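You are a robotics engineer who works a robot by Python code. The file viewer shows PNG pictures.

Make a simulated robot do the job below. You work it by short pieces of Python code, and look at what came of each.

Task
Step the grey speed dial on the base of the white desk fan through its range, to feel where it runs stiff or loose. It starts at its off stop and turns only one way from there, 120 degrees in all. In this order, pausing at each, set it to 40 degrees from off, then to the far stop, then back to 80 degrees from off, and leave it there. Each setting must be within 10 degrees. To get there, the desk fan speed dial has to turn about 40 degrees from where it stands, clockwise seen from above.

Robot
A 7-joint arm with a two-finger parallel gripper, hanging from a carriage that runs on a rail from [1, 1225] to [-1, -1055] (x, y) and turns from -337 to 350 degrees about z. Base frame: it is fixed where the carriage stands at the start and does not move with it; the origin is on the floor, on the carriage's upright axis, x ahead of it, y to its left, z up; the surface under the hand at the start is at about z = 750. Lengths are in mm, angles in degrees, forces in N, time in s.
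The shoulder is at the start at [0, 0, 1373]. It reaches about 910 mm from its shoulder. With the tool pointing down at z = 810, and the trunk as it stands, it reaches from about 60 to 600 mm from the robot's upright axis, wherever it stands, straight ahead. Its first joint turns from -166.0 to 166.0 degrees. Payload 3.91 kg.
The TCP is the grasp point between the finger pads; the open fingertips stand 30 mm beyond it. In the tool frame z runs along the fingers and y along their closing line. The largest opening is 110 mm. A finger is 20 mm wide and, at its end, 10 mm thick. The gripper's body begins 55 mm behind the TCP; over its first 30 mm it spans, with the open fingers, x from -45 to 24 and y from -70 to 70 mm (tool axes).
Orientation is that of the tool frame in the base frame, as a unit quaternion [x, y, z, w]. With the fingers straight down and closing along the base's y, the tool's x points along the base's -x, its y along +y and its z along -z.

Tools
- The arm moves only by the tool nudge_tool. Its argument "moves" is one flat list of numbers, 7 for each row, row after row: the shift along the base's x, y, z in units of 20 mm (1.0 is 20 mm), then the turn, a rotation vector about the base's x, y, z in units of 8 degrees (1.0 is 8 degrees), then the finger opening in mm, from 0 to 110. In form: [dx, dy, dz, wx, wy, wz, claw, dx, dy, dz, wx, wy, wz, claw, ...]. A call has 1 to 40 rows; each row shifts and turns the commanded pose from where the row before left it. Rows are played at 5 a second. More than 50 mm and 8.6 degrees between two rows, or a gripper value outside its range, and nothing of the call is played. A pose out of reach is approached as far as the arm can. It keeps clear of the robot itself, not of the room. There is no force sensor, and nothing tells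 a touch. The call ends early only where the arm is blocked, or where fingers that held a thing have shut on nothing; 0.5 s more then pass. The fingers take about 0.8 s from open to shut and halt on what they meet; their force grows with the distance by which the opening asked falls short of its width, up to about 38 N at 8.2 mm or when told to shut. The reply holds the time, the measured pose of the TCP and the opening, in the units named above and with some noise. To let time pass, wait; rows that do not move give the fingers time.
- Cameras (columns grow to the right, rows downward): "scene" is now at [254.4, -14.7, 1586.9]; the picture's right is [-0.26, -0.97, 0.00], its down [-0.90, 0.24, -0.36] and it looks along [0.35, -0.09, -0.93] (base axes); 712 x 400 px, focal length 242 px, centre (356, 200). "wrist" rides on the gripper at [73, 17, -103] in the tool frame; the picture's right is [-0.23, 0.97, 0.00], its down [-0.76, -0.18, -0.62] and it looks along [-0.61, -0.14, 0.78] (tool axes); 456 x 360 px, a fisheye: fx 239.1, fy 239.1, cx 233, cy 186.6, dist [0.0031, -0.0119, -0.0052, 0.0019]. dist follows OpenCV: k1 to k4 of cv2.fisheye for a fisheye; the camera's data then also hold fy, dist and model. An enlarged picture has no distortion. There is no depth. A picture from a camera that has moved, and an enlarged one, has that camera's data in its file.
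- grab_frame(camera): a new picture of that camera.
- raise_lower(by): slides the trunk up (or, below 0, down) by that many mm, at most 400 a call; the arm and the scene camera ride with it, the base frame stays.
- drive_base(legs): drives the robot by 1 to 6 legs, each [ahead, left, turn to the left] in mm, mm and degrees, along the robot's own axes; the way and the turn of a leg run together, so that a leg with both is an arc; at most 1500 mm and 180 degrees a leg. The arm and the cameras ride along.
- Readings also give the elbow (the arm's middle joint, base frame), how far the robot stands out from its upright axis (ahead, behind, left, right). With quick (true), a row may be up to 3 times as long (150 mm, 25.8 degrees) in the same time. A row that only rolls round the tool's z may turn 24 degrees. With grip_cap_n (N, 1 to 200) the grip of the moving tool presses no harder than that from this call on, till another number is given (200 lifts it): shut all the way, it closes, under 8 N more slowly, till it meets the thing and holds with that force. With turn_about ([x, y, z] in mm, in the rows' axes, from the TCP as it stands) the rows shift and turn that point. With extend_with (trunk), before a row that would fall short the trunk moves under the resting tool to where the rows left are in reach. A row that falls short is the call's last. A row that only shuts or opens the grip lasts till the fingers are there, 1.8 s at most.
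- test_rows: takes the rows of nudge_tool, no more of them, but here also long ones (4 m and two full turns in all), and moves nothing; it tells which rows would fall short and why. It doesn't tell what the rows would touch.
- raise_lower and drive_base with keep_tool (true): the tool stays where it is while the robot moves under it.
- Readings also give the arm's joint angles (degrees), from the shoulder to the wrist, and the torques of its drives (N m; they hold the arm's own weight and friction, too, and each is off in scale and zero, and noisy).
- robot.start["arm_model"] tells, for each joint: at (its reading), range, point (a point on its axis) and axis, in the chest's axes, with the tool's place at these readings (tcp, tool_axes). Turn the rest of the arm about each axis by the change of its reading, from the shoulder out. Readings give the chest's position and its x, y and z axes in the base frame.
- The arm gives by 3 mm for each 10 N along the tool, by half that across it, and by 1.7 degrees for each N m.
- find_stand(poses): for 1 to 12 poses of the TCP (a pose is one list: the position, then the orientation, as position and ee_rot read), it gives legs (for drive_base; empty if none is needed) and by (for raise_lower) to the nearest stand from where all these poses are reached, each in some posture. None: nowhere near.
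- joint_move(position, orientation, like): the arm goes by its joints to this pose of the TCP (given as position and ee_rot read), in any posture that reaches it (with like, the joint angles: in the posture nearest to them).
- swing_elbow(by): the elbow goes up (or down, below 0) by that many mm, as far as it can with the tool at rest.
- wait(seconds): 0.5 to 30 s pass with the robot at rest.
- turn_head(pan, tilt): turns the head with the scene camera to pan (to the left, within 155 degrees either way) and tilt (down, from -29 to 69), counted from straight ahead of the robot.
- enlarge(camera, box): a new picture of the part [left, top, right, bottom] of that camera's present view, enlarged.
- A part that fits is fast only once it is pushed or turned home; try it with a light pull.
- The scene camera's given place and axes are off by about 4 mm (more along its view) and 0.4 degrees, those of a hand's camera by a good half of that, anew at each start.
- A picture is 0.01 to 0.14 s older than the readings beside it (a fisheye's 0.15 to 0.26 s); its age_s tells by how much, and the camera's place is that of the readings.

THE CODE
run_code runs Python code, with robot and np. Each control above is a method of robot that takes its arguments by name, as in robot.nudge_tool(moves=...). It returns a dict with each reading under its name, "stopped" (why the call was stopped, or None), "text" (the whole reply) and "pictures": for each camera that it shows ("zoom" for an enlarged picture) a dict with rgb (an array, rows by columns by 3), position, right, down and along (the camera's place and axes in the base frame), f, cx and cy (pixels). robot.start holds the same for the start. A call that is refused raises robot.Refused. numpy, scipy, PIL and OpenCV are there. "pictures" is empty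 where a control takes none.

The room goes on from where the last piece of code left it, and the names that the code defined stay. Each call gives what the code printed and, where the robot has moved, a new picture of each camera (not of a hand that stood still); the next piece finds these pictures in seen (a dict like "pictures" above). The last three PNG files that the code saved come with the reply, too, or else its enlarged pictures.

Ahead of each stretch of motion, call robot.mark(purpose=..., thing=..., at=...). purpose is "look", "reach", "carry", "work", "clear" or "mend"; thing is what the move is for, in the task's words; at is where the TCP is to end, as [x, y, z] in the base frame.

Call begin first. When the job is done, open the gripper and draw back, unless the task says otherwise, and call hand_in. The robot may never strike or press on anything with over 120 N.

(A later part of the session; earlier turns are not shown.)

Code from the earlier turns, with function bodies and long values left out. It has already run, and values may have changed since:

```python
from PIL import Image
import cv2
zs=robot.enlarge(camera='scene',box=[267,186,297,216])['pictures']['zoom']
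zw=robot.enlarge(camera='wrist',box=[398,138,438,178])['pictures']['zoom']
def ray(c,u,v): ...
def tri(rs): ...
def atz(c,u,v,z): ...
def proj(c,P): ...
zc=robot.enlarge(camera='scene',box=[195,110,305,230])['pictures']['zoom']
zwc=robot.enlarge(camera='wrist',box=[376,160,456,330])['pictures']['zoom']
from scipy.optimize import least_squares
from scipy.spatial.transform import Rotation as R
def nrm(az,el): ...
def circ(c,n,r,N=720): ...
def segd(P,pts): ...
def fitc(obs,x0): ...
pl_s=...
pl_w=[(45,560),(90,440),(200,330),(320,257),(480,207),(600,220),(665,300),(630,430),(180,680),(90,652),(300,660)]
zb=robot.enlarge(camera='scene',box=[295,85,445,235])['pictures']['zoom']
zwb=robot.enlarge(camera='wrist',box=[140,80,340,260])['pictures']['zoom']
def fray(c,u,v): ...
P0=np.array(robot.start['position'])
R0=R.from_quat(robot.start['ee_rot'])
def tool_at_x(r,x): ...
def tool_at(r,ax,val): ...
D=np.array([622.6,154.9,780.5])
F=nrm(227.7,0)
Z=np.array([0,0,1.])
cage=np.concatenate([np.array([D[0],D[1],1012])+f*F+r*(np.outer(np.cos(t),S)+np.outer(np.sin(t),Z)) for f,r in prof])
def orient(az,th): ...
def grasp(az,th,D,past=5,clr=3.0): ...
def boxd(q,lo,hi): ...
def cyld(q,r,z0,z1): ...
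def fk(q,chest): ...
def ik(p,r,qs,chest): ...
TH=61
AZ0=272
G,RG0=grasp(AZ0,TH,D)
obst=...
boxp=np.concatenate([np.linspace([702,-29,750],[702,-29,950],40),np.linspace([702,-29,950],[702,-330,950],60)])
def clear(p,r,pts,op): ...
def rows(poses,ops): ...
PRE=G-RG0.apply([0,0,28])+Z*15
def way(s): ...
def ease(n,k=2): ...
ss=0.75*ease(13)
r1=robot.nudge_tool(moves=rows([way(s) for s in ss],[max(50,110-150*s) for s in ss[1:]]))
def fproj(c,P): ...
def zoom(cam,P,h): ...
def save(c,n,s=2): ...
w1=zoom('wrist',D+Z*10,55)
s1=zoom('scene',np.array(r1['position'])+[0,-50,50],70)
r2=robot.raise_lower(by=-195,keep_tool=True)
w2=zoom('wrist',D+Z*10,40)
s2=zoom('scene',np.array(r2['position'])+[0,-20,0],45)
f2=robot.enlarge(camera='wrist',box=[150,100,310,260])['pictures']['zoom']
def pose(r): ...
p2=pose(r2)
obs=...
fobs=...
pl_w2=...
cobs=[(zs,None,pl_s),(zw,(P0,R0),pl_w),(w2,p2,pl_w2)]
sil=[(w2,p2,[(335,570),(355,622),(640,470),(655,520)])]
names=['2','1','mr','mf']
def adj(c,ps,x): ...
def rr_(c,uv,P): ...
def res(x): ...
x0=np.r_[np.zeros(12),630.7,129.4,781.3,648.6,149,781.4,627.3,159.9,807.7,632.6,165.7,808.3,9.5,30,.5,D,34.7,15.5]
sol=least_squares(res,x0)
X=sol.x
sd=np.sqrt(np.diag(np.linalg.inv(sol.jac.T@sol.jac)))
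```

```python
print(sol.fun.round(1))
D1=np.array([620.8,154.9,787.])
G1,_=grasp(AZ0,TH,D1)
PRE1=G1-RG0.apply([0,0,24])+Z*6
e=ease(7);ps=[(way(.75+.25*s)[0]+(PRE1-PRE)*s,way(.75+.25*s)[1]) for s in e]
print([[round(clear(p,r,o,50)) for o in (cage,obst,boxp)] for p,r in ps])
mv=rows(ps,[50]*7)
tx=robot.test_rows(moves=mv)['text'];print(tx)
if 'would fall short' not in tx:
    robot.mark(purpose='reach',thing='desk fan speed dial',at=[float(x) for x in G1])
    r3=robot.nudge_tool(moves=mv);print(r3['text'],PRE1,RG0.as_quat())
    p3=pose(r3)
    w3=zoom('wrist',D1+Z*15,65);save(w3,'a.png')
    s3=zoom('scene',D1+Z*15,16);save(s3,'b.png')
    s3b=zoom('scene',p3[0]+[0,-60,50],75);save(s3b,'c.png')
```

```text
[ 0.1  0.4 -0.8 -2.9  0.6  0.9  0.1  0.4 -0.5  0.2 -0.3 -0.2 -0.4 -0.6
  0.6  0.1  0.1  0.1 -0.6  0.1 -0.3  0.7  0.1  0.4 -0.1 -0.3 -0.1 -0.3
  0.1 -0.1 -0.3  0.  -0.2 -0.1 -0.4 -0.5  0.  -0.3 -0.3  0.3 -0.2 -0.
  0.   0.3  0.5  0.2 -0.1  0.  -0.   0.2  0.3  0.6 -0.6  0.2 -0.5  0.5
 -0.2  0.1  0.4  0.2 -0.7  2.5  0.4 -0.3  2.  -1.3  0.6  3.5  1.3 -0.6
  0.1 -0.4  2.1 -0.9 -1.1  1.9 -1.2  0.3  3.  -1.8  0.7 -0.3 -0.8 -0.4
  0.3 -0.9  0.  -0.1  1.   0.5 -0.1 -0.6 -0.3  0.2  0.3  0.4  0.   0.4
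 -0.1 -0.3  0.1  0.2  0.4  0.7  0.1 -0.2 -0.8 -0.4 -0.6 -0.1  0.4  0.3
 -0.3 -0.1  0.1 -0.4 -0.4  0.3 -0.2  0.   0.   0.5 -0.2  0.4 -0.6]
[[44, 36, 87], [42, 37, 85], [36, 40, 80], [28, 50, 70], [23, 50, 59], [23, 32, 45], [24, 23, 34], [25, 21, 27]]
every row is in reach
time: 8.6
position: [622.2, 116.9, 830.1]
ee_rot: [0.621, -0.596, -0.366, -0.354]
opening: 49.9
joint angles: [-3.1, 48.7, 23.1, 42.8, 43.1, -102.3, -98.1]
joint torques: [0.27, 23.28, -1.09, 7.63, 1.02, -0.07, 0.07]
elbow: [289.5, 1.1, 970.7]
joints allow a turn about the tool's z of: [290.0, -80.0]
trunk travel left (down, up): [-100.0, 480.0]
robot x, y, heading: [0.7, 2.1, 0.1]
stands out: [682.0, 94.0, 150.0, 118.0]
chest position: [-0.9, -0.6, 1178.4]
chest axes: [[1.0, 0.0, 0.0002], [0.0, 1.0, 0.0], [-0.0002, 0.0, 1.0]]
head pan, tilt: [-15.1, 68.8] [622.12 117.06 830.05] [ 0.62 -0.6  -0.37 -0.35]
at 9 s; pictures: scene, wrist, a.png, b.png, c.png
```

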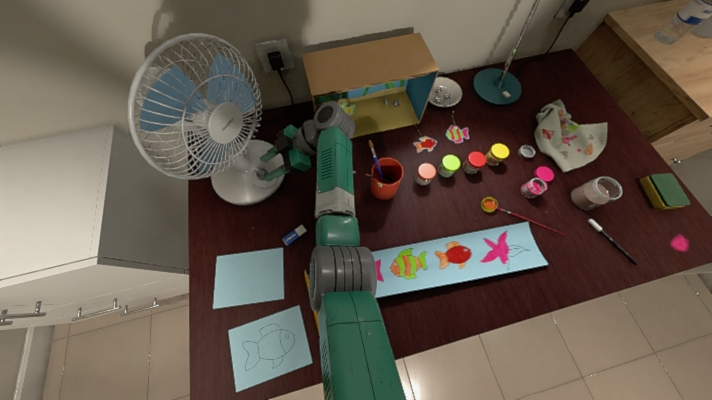

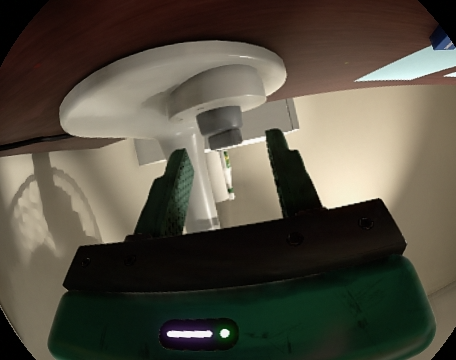

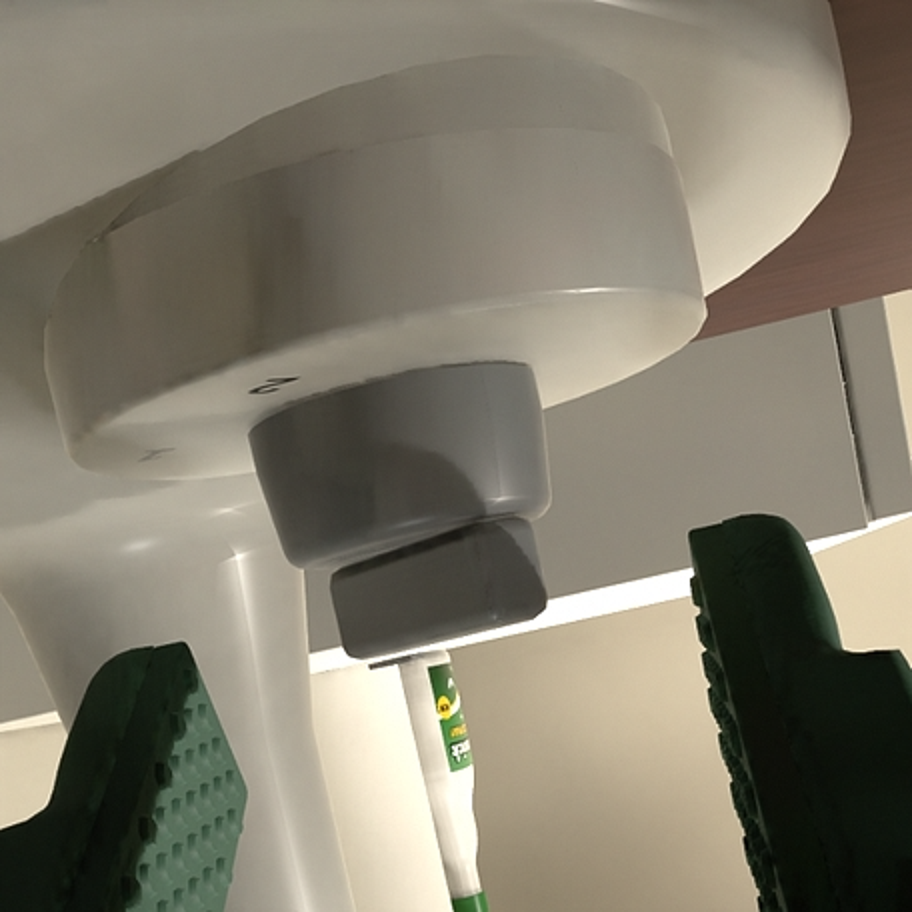

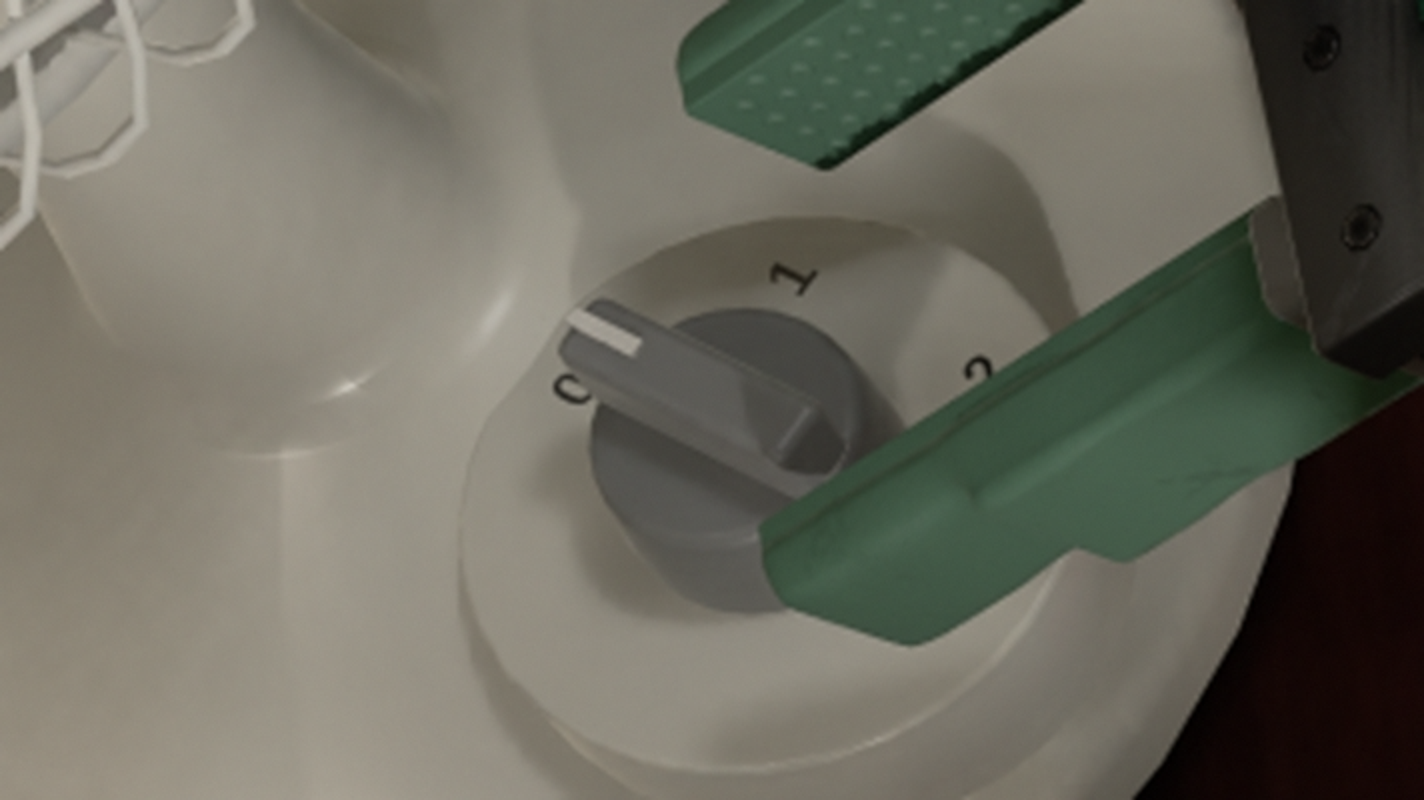

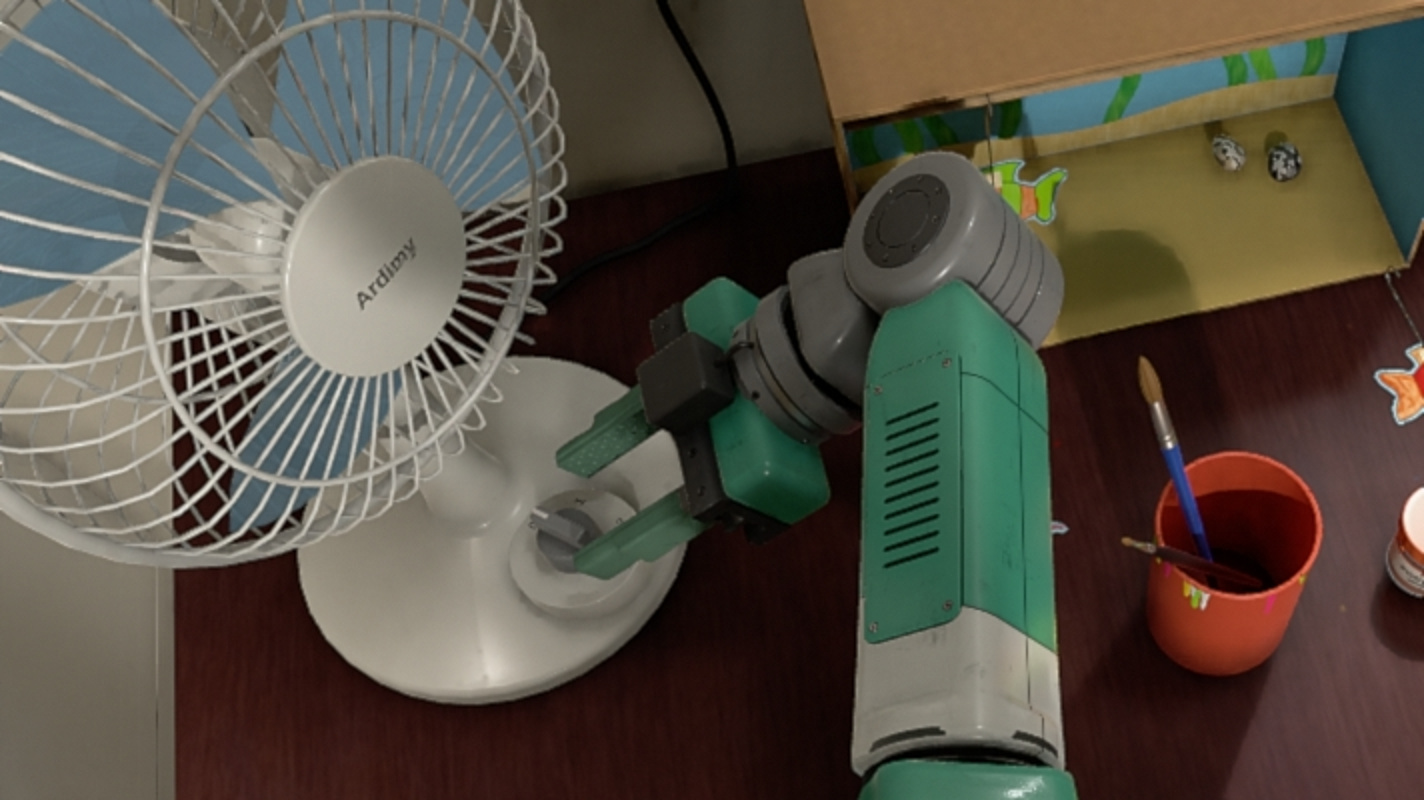

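```python
obs+= [(w3,p3,{'2':(274,385),'1':(156,455),'mf':(374,667)}),(s3,None,{'1':(794,278),'mr':(637,348),'mf':(571,315)})]
cobs+=[(s3,None,[(820,217),(700,238),(600,288),(490,415),(462,540),(505,675),(620,755),(740,772),(880,742),(1010,640),(950,245),(1030,305)])]
sil+=[(w3,p3,[(255,455),(278,535),(541,400),(549,475)])]
def res2(x):
    o=[res(x)]
    for sx,uv in ((-1,(686,112)),(1,(824,168))):
        o.append(rr_(adj(s3,None,x),uv,p3[0]+p3[1].apply([sx*x[24],-(24.95+x[26]),x[25]]))/.5)
    c=adj(w3,p3,x)
    for u,v in [(68,450),(705,310)]:
        p,d=ray(c,u/2,v/2);n=np.cross(d,Z);n/=np.linalg.norm(n);o.append([(abs((x[27:30]-p)@n)-x[30]-.3)/.4])
    return np.concatenate(o)
for loss in ('linear','soft_l1'):
    sol=least_squares(res2,X,loss=loss);X=sol.x;sd=np.sqrt(np.diag(np.linalg.inv(sol.jac.T@sol.jac)))
    print(X[:12],X[12:24].reshape(4,3),X[24:],sd[24:],np.sqrt(np.mean(sol.fun**2)),sep='\n')
    print('az',[np.degrees(np.arctan2(*(X[12+3*i:14+3*i]-X[27:29])[::-1])).round(1) for i in range(4)])
print(sol.fun.round(1))
def overlay(c,ps,name,Dd,op=None,tp=None):
    ca=adj(c,ps,X);im=cv2.resize(c['rgb'],None,fx=2,fy=2,interpolation=cv2.INTER_CUBIC)
    for rad,dz in ((X[30],0),(15.8,0.5),(15,15),):
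        for p in proj(ca,circ(Dd+Z*dz,Z,rad,60))*2: cv2.circle(im,(int(p[0]),int(p[1])),1,(255,0,0),-1)
    if op:
        for sx in (-1,1):
            for sy in (-1,1):
                p=proj(ca,tp[0]+tp[1].apply([sx*X[24],sy*(op/2+X[26]),X[25]]))*2;cv2.circle(im,(int(p[0]),int(p[1])),3,(255,255,0),-1)
    Image.fromarray(im).save(name)
overlay(w3,p3,'a.png',X[27:30],49.9,p3);overlay(s3,None,'b.png',X[27:30],49.9,p3);overlay(w2,p2,'c.png',X[27:30])
```

```text
[ 3.75  2.58 -2.09 -0.21 -0.67  0.19 -4.64  0.9  -0.29  0.34 -0.41 -0.42]
[[631.12 131.69 787.93]
 [648.7  151.06 788.62]
 [627.04 161.49 814.64]
 [632.58 167.47 815.55]]
[  9.45  30.5    2.   623.76 158.14 785.55  35.12  15.86]
[0.13 0.58 0.18 0.18 0.56 0.47 0.13 0.11]
1.1710418780062257
az [np.float64(-74.5), np.float64(-15.8), np.float64(45.6), np.float64(46.6)]
[ 4.94  3.03 -1.44 -0.04 -0.98  0.07 -4.31  0.13 -0.14  0.31 -0.4  -0.25]
[[630.98 131.75 787.65]
 [648.63 151.22 788.33]
 [626.81 161.49 814.62]
 [632.33 167.59 815.27]]
[  9.64  30.74   2.22 623.55 157.86 785.64  35.11  15.82]
[0.22 0.93 0.32 0.3  0.81 0.76 0.17 0.19]
1.2327305992456892
az [np.float64(-74.1), np.float64(-14.8), np.float64(48.0), np.float64(47.9)]
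[ 2.5  1.5 -0.7 -0.2 -3.9  0.3 -1.2  0.  -0.   0.8 -1.  -0.6  0.1  1.1
  1.7  0.2  0.6  0.2  0.1  0.2  0.1  1.  -0.5  0.4  0.2 -0.5 -0.  -0.2
 -0.1 -0.3 -0.2 -0.  -0.2 -0.2  0.3  0.1 -0.5  0.9  0.6 -0.7  1.   0.6
 -0.6  0.7  0.3  0.2 -0.   0.2 -0.3  0.4  0.5  0.2 -0.1  0.1 -1.2  0.3
 -0.7 -0.6  0.6 -0.2  1.7 -0.7 -2.2  2.3 -0.9 -2.2  2.6 -0.3 -3.2 -0.1
  0.7  0.1  0.1 -0.2 -0.   0.3 -0.3  0.1 -0.5  4.4  0.9 -0.4  1.2 -0.9
  1.2  6.7  2.6 -1.  -0.  -0.7  0.6 -0.7 -2.   2.6 -0.7  2.9  2.8 -1.2
  3.1 -0.  -0.8 -0.2  0.  -0.9  0.2  0.1  1.1  0.4 -0.7 -1.4 -1.3 -0.8
 -0.4 -0.  -0.5 -0.  -0.2 -0.1  0.1 -0.3 -0.6 -0.2  0.8 -0.1  0.  -0.7
 -0.8  0.2  1.   1.2  0.7  0.9  0.9  0.5  0.9  2.5 -0.2  0.9  2.1  0.
 -0.3 -0.2 -0.4 -0.6 -0.  -0.1 -0.2  0.3 -0.4  0.2  0.1 -0.6 -1.3  2.1
  1.2  2.   0.1 -0.5 -2.7  0.9 -0.6  0.4  1.3 -0.8  0.7  0.7 -2.2]
at 9 s; pictures: a.png, b.png, c.png
```

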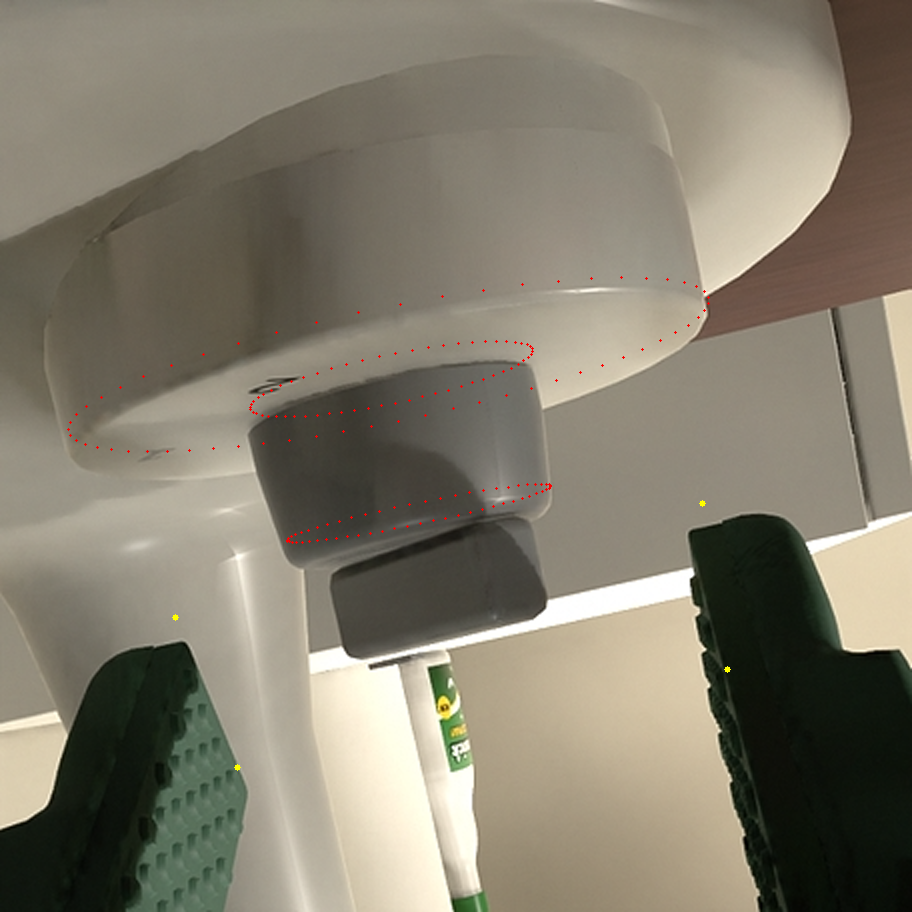

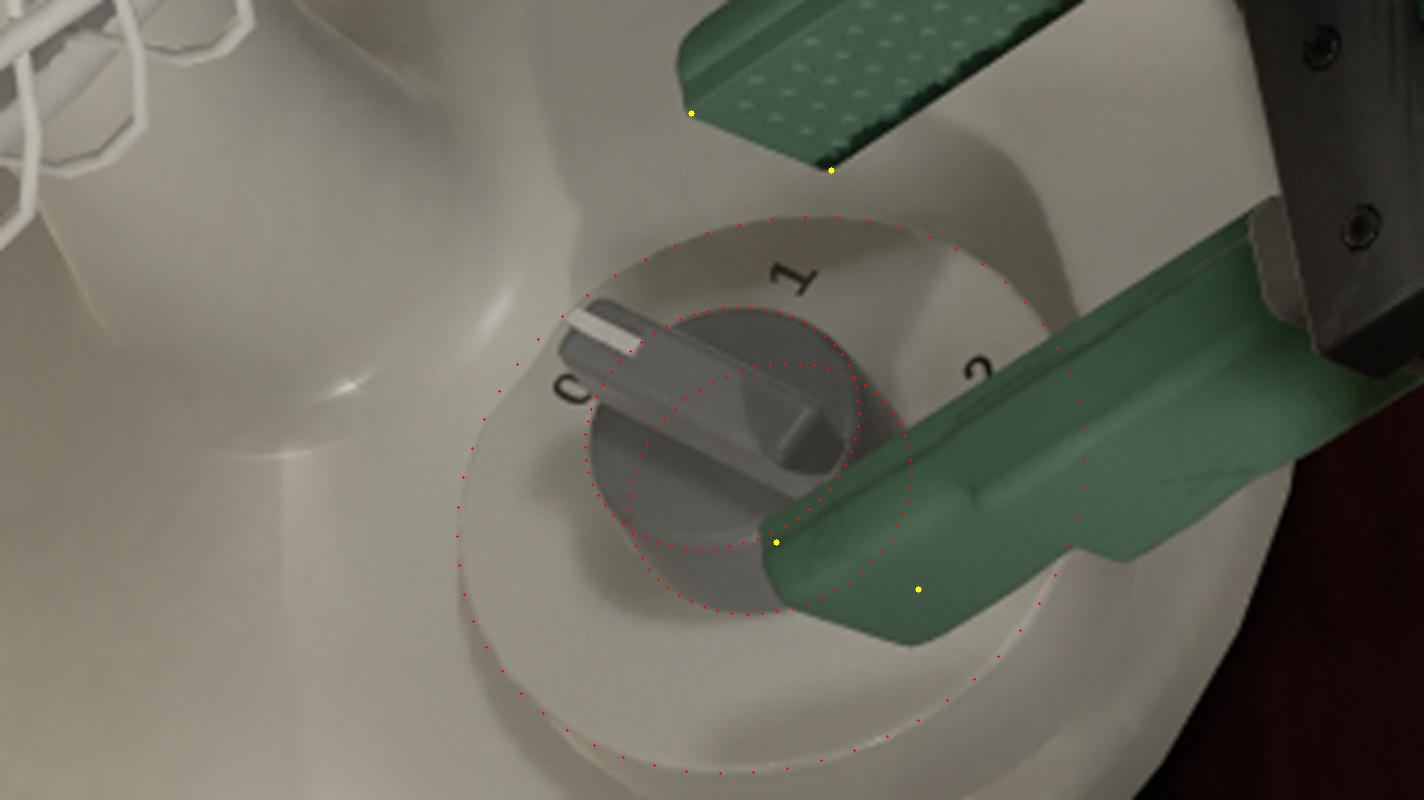

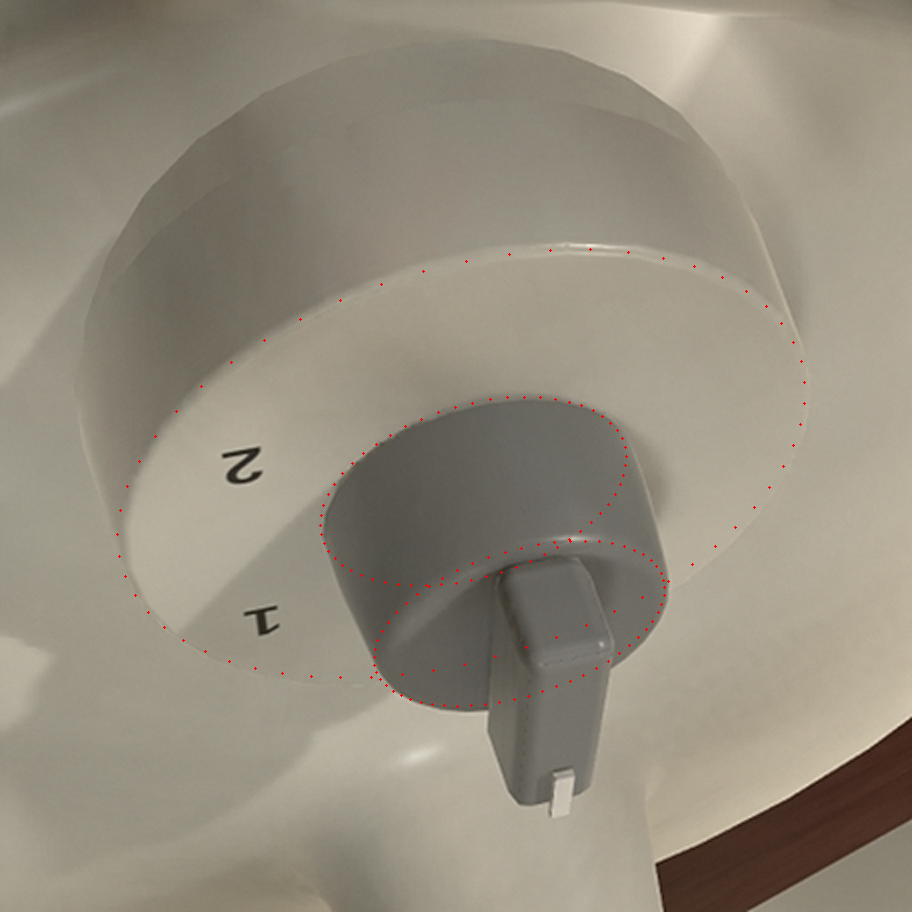

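```python
for n,c,ps in (('zw',zw,(P0,R0)),('zwb',zwb,(P0,R0)),('w2',w2,p2),('f2',f2,p2),('w3',w3,p3),('r3',r3['pictures'].get('wrist',w3),p3),('seen',seen['wrist'],p3)):
    print(n,ps[1].inv().apply(c['position']-ps[0]),(ps[1].inv().apply(c['along'])*100),(ps[1].inv().apply(c['right'])*100),c['f'],c['cx'],c['cy'])
g=robot.grab_frame(camera='wrist');print(g['text'],g.keys(),g['pictures']['wrist']['position'],w3['position'])
def cr(c,u,v): return np.array([(u/2-c['cx'])/c['f'],(v/2-c['cy'])/c['f']])*100
print(cr(f2,646,198),cr(w3,689,530),cr(f2,219,292),cr(w3,187,642),cr(f2,271,417),cr(w3,247,795))
```

```text
zw [  74.8    18.09 -102.54] [-60.64 -14.01  78.27] [-22.72  97.38  -0.16] 1244.1 -1029.9 431.0
zwb [  74.8    18.09 -102.54] [-60.64 -14.01  78.27] [-22.72  97.38  -0.16] 474.4 209.5 269.4
w2 [  73.     18.54 -102.42] [-60.6  -14.16  78.27] [-22.63  97.39   0.1 ] 1072.8 447.9 691.1
f2 [  73.     18.54 -102.42] [-60.6  -14.16  78.27] [-22.63  97.39   0.1 ] 624.8 237.0 248.1
w3 [  70.91   17.38 -101.97] [-60.76 -14.2   78.14] [-22.75  97.38  -0.  ] 737.6 242.7 441.7
r3 [  70.91   17.38 -101.97] [-60.76 -14.2   78.14] [-22.75  97.38  -0.  ] 737.6 242.7 441.7
seen [  70.91   17.38 -101.97] [-60.76 -14.2   78.14] [-22.75  97.38  -0.  ] 239.1 233.0 186.6
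taken dict_keys(['stopped', 'text', 'taken', 'pictures']) [609.7  -7.2 817. ] [609.7  -7.2 817. ]
[ 13.76 -23.86] [ 13.8  -23.96] [-20.41 -16.34] [-20.23 -16.36] [-16.25  -6.34] [-16.16  -5.99]
at 9 s; pictures: none, as the robot has not moved
```

```python
CT=np.array([73,17.5,-102.6])
def rigid(c,ps,mode):
    c=dict(c)
    if mode=='cam': return c,(c['position']-ps[1].apply(CT),ps[1])
    c['position']=ps[0]+ps[1].apply(CT);return c,ps
base_=dict(obs=obs,fobs=fobs,cobs=cobs,sil=sil,p2=p2,p3=p3,w3=w3)
out={}
for mode in ('cam','tcp'):
    conv=lambda L:[(rigid(e[0],e[1],mode)+tuple(e[2:])) if e[1] is not None else e for e in L]
    obs,fobs,cobs,sil=[conv(base_[k]) for k in ('obs','fobs','cobs','sil')]
    p2=rigid(w2,base_['p2'],mode)[1];w3,p3=rigid(base_['w3'],base_['p3'],mode)
    sol=least_squares(res2,x0,loss='soft_l1');X=sol.x
    print(mode,X[:12],X[12:24].reshape(4,3),X[24:],np.sqrt(np.mean(sol.fun**2)),sep='\n')
    print('dial rel TCP',X[27:30]-p3[0],'-> in readings',X[27:30]-p3[0]+base_['p3'][0])
    print('az',[np.degrees(np.arctan2(*(X[12+3*i:14+3*i]-X[27:29])[::-1])).round(1) for i in range(4)])
    overlay(w3,p3,mode+'.png',X[27:30],49.9,p3);out[mode]=X.copy()
obs,fobs,cobs,sil,p2,p3,w3=[base_[k] for k in ('obs','fobs','cobs','sil','p2','p3','w3')]
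```

```text
cam
[ 4.98  3.02 -0.55 -0.15 -1.01 -0.01 -5.44 -0.58  0.84  0.33 -0.45 -0.09]
[[630.83 132.75 787.24]
 [648.56 152.35 787.9 ]
 [626.73 162.62 814.14]
 [632.23 168.73 814.81]]
[  9.66  30.05   1.46 623.22 158.8  785.4   35.18  15.82]
0.998626001848435
dial rel TCP [  0.97  40.35 -46.23] -> in readings [623.17 157.25 783.87]
az [np.float64(-73.7), np.float64(-14.3), np.float64(47.4), np.float64(47.8)]
tcp
[ 3.24  2.91 -1.54 -0.28 -0.25  0.15 -2.86 -0.05 -1.65  0.28 -0.34 -0.17]
[[631.08 131.7  786.  ]
 [648.8  151.2  786.53]
 [626.91 161.28 813.26]
 [632.54 167.5  813.63]]
[  9.54  30.37   1.6  623.25 157.41 784.69  35.    15.85]
0.7107058005057985
dial rel TCP [  1.05  40.51 -45.41] -> in readings [623.25 157.41 784.69]
az [np.float64(-73.1), np.float64(-13.7), np.float64(46.6), np.float64(47.4)]
at 9 s; pictures: cam.png, tcp.png
```

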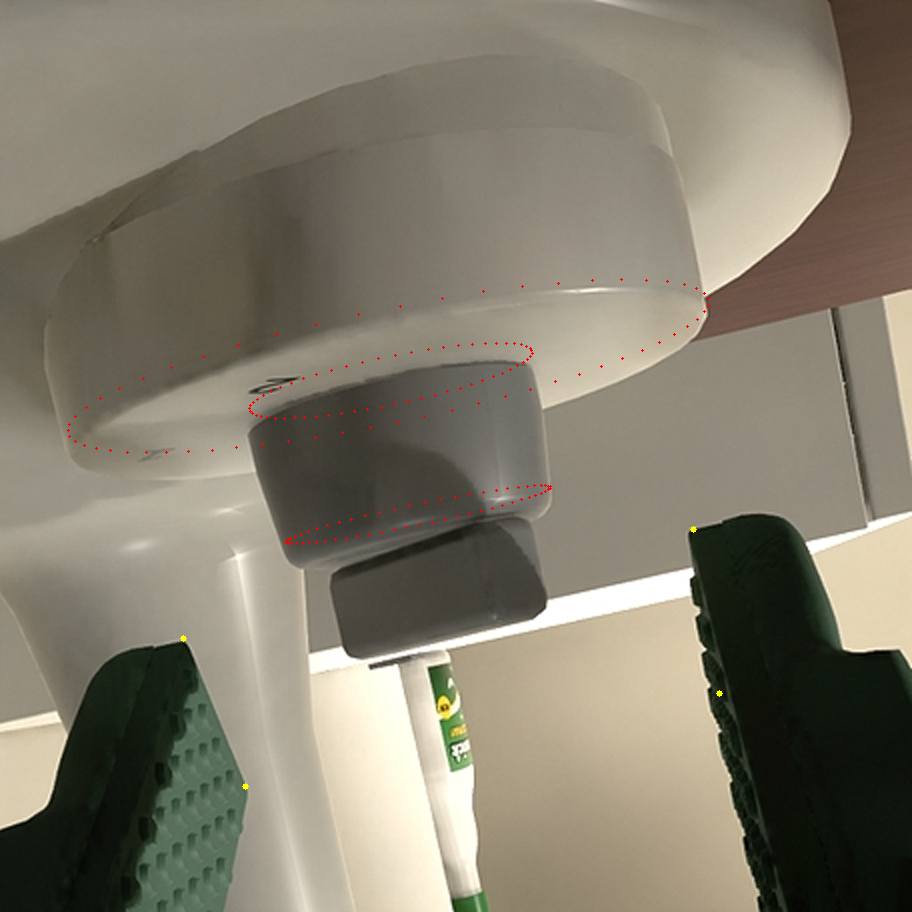

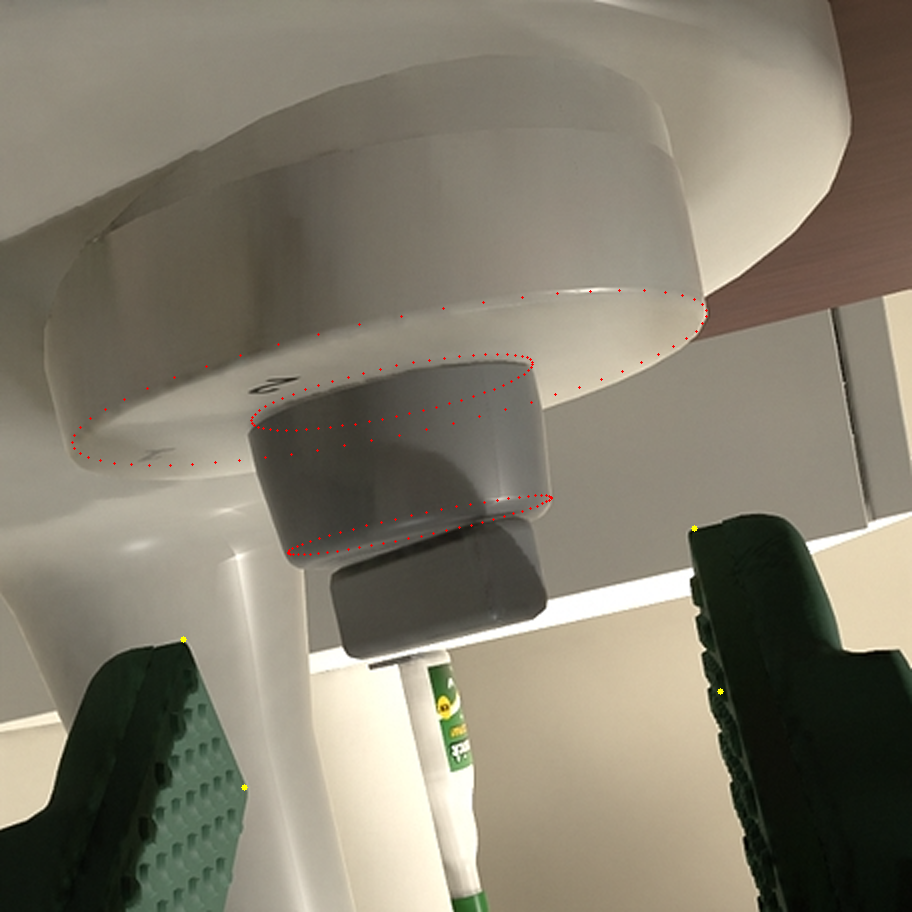

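```python
X=out['tcp']
def cal(c,ps): return adj(rigid(c,ps,'tcp')[0],ps,X)
D2=np.array([623.2,157.3,785.8])
def onplane(c,u,v,f):
    p,d=ray(c,u/2,v/2);n=d.copy();n[2]=0;n/=np.linalg.norm(n);C=D2+F*f
    P=p+d*((C-p)@n)/(d@n);return round(P[2],1),round((P-C)@np.cross(Z,n),1)
for f in (-55,-62,-70):
    print(f,'w3',[onplane(cal(w3,p3),u,v,f) for u,v in [(302,575),(310,650),(312,740),(343,905),(0,590),(68,720)]])
    print('  f2',[onplane(cal(f2,p2),u,v,f) for u,v in [(138,210),(160,250),(185,295),(335,190),(345,265),(410,455)]])
print('rim bottom',[(lambda r:(r[0]+r[1]*((D2-F*30-r[0])@F)/(r[1]@F)))(ray(cal(f2,p2),u/2,v/2)) for u,v in [(340,540),(430,513),(520,493)]])
print('y letter',tri([ray(adj(zc,None,X),1038/2.5,488/2.5),ray(cal(zwc,(P0,R0)),853/2,313/2)]))
print('box corner',tri([ray(adj(zb,None,X),620/2.5,588/2.5),ray(cal(zwb,(P0,R0)),762/2,591/2)]))
cage2=cage+np.r_[(D2-D)[:2],0]
for az in (272,232,192,165,152):
    p,r=grasp(az,TH,D2,past=4,clr=3.5);q=r.inv().apply(cage2-p)
    print(az,'slim %.0f bulge %.0f cyl %.0f'%(boxd(q,[-24,-56,-100],[24,56,-55]),boxd(q,[-45,-20,-100],[24,20,-55]),cyld(q,42,-240,-100)),'cam',p+r.apply([76,20,-104]))
```

```text
-55 w3 [(np.float64(799.3), np.float64(15.0)), (np.float64(809.9), np.float64(13.8)), (np.float64(822.5), np.float64(11.3)), (np.float64(847.1), np.float64(10.4)), (np.float64(793.6), np.float64(-26.0)), (np.float64(812.6), np.float64(-21.5))]
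  f2 [(np.float64(797.4), np.float64(-22.4)), (np.float64(807.0), np.float64(-20.7)), (np.float64(817.8), np.float64(-18.7)), (np.float64(805.9), np.float64(18.3)), (np.float64(822.1), np.float64(15.1)), (np.float64(865.1), np.float64(14.8))]
-62 w3 [(np.float64(798.9), np.float64(18.7)), (np.float64(809.8), np.float64(17.5)), (np.float64(822.8), np.float64(14.9)), (np.float64(848.1), np.float64(14.0)), (np.float64(793.0), np.float64(-23.5)), (np.float64(812.6), np.float64(-18.8))]
  f2 [(np.float64(794.5), np.float64(-21.8)), (np.float64(804.4), np.float64(-20.0)), (np.float64(815.5), np.float64(-18.0)), (np.float64(803.3), np.float64(20.0)), (np.float64(819.9), np.float64(16.7)), (np.float64(864.0), np.float64(16.4))]
-70 w3 [(np.float64(798.5), np.float64(23.0)), (np.float64(809.7), np.float64(21.7)), (np.float64(823.0), np.float64(19.0)), (np.float64(849.1), np.float64(18.1)), (np.float64(792.3), np.float64(-20.6)), (np.float64(812.6), np.float64(-15.8))]
  f2 [(np.float64(791.2), np.float64(-21.1)), (np.float64(801.4), np.float64(-19.3)), (np.float64(812.8), np.float64(-17.2)), (np.float64(800.3), np.float64(22.0)), (np.float64(817.4), np.float64(18.5)), (np.float64(862.8), np.float64(18.2))]
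rim bottom [array([649.78, 173.68, 879.81]), array([636.55, 185.71, 880.19]), array([623.14, 197.92, 881.87])]
y letter (array([ 618.95,  133.61, 1015.03]), [0.37, 0.37])
box corner (array([703.15, -26.97, 755.21]), [0.45, 0.45])
272 slim 45 bulge 31 cyl 54 cam [608.3   11.01 795.66]
232 slim 65 bulge 46 cyl 77 cam [517.75  54.81 795.66]
192 slim 51 bulge 36 cyl 62 cam [476.54 146.57 795.66]
165 slim 33 bulge 22 cyl 38 cam [487.66 214.32 795.66]
152 slim 27 bulge 16 cyl 28 cam [503.96 243.35 795.66]
at 9 s; pictures: none, as the robot has not moved
```

```python
G2,_=grasp(AZ0,TH,D2,past=3.5,clr=3.2)
e=ease(4,1);ps=[(PRE1+(G2-PRE1)*s,RG0) for s in e]
mv=rows(ps,[44]*4)
sweep=[grasp(AZ0-a,TH,D2,3.5,3.2) for a in np.arange(5,121,5)]
tx=robot.test_rows(moves=rows(ps+sweep,[44]*28))['text'];print(tx)
if 'would fall short' not in tx:
    robot.mark(purpose='reach',thing='desk fan speed dial',at=[float(x) for x in G2])
    r4=robot.nudge_tool(moves=mv);print(r4['text'],G2)
    p4=pose(r4)
    w4=zoom('wrist',D2+Z*12,65);overlay(rigid(w4,p4,'tcp')[0],p4,'a.png',D2,r4['opening'],p4)
    s4=zoom('scene',D2+Z*15,16);overlay(s4,None,'b.png',D2,r4['opening'],p4)
```

```text
every row is in reach
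time: 9.9
position: [623.1, 139.6, 811.0]
ee_rot: [0.623, -0.598, -0.364, -0.35]
opening: 44.0
joint angles: [-4.0, 49.6, 22.5, 37.8, 42.6, -98.0, -99.9]
joint torques: [-0.42, 23.0, -0.26, 7.65, 0.91, -0.12, 0.1]
elbow: [296.4, 2.6, 974.4]
joints allow a turn about the tool's z of: [280.0, -70.0]
trunk travel left (down, up): [-100.0, 480.0]
robot x, y, heading: [0.7, 2.1, 0.1]
stands out: [684.0, 94.0, 171.0, 109.0]
chest position: [-1.1, -0.6, 1178.4]
chest axes: [[1.0, 0.0, 0.0], [0.0, 1.0, 0.0], [0.0, 0.0, 1.0]]
head pan, tilt: [-15.1, 68.8] [623.84 138.94 811.42]
at 10 s; pictures: scene, wrist, a.png, b.png
```

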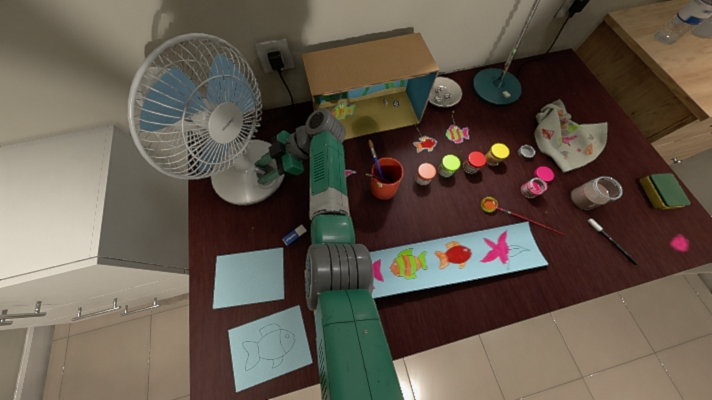

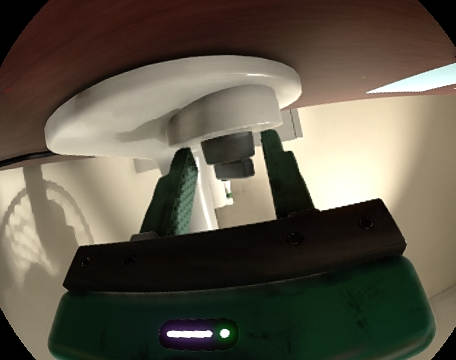

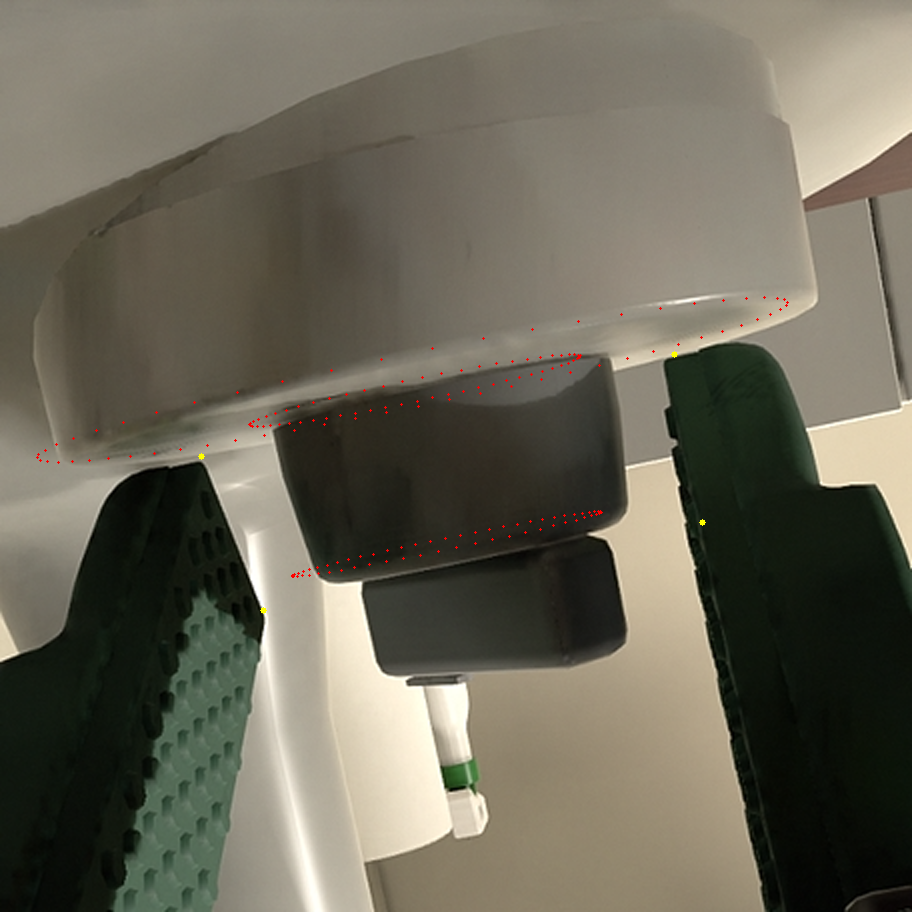

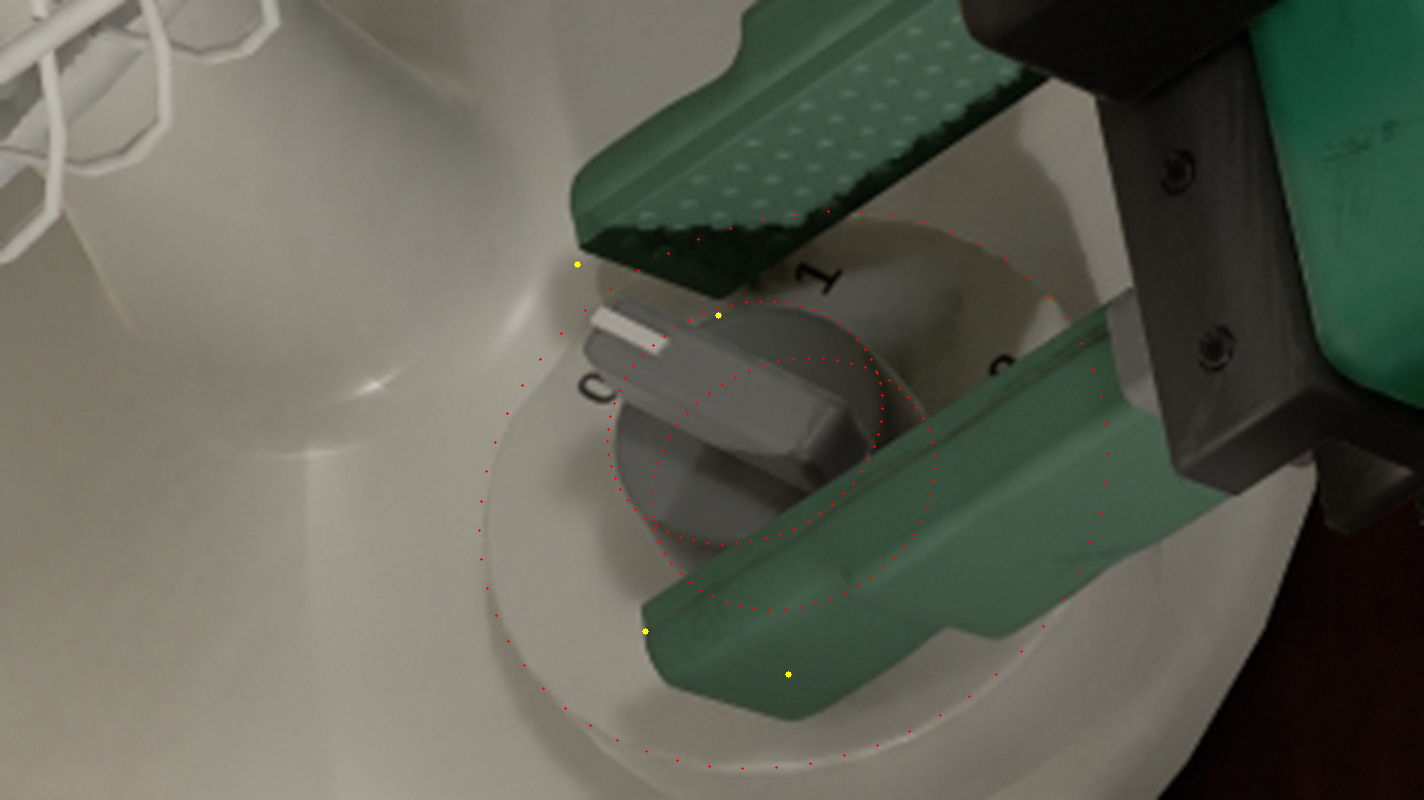

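```python
views={'0':(pose(robot.start),P0,zw['position']),'2':(p2,way(.75)[0],w2['position']),'3':(p3,PRE1,w3['position']),'4':(p4,G2,w4['position'])}
for k,(ps,cm,cp) in views.items(): print(k,'read-cmd',ps[0]-cm,'cam-cmd',cp-ps[1].apply(CT)-cm)
VK=['0','2','3','4']
PO=[(zs,None,obs[0][2]),(zw,'0',obs[1][2]),(w2,'2',obs[2][2]),(w3,'3',obs[4][2]),(s3,None,obs[5][2]),(s4,None,{'1':(819,278),'mr':(662,348),'mf':(595,315)}),(w4,'4',{'mf':(411,685)})]
FO=[(c,'0' if op>100 else '2',op,sx,sy,uv) for c,ps,op,sx,sy,uv in fobs]+[(w4,'4',44,1,1,(665,359)),(w4,'4',44,1,-1,(201,462)),(w3,'3',49.9,1,1,(689,530)),(w3,'3',49.9,1,-1,(187,642))]
SF=[(s2,'2',49.9,-1,-1,(582,371)),(s3,'3',49.9,-1,-1,(686,112)),(s3,'3',49.9,1,-1,(824,168)),(s3,'3',49.9,-1,1,(760,526)),(s4,'4',44,-1,-1,(581,246)),(s4,'4',44,1,-1,(720,298)),(s4,'4',44,-1,1,(642,606))]
CO=[(zs,None,pl_s),(zw,'0',pl_w),(w2,'2',pl_w2),(s3,None,cobs[3][2])]
SI=[(w2,'2',sil[0][2],31),(w3,'3',sil[1][2],31),(w4,'4',[(280,460),(305,540),(617,400),(626,485)],31),(w3,'3',[(68,450),(705,310)],30),(w4,'4',[(55,450),(816,295)],30)]
def tp(k,x): return views[k][1]+x[32+3*VK.index(k):35+3*VK.index(k)],views[k][0][1]
def cm(c,k,x):
    if k is None: return adj(c,None,x)
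    return adj(rigid(c,tp(k,x),'tcp')[0],tp(k,x),x)
def res3(x):
    o=[x[:3]/2.5,x[3:6]/.25,x[6:9]/4,x[9:12]/.4,[(x[24]-9.5)/1,(x[25]-30)/.5,(x[26]-.5)/1],x[32:]/.8]
    for c,k,dd in PO:
        c=cm(c,k,x)
        for n,uv in dd.items():
            i=12+3*names.index(n);o.append(rr_(c,uv,x[i:i+3])/.4)
    for c,k,op,sx,sy,uv in FO:
        ps=tp(k,x);o.append(rr_(cm(c,k,x),uv,ps[0]+ps[1].apply([sx*x[24],sy*(op/2+x[26]),x[25]]))/.4)
    for c,k,op,sx,sy,uv in SF:
        ps=tp(k,x);o.append(rr_(cm(c,None,x),uv,ps[0]+ps[1].apply([sx*x[24],sy*(op/2+x[26]),x[25]]))/.5)
    for c,k,pp in CO:
        c=cm(c,k,x);o.append([(np.linalg.norm(atz(c,u/2,v/2,x[29])[:2]-x[27:29])-x[30])/.8 for u,v in pp])
    for c,k,pp,j in SI:
        c=cm(c,k,x)
        for u,v in pp:
            p,d=ray(c,u/2,v/2);n=np.cross(d,Z);n/=np.linalg.norm(n);o.append([(abs((x[27:30]-p)@n)-x[j]-(.3 if j==30 else 0))/.35])
    return np.concatenate(o)
sol=least_squares(res3,np.r_[X[:32],np.zeros(12)],loss='soft_l1');X=sol.x
print(X[:12],X[12:24].reshape(4,3),X[24:32],X[32:].reshape(4,3),np.sqrt(np.mean(sol.fun**2)),sep='\n')
print('dial rel TCP',X[27:30]-tp('4',X)[0],'wanted',D2-G2)
overlay(rigid(w4,tp('4',X),'tcp')[0],tp('4',X),'a.png',X[27:30]+Z,44,tp('4',X));overlay(s4,None,'b.png',X[27:30]+Z,44,tp('4',X))
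```

```text
0 read-cmd [0. 0. 0.] cam-cmd [-1.8   0.59 -0.06]
2 read-cmd [-0.04  1.41 -0.86] cam-cmd [-0.97  1.9  -0.81]
3 read-cmd [ 0.08 -0.16  0.05] cam-cmd [0.13 1.4  1.58]
4 read-cmd [-0.74  0.66 -0.42] cam-cmd [-0.94  0.78  0.1 ]
[ 1.66  2.48 -0.66 -0.54  0.04  0.28  0.66 -1.12 -3.37  0.19 -0.2   0.11]
[[630.02 130.55 787.11]
 [647.49 149.97 787.46]
 [626.12 160.2  813.92]
 [631.73 166.39 814.28]]
[  9.41  29.92   0.97 622.16 155.9  786.03  34.64  15.62]
[[-0.29  0.26  0.13]
 [ 0.26  0.34 -0.22]
 [-0.72 -0.19  0.42]
 [ 0.72 -0.36 -0.18]]
0.5215844794520023
dial rel TCP [ -2.41  17.33 -25.21] wanted [ -0.64  18.36 -25.62]
at 10 s; pictures: a.png, b.png
```

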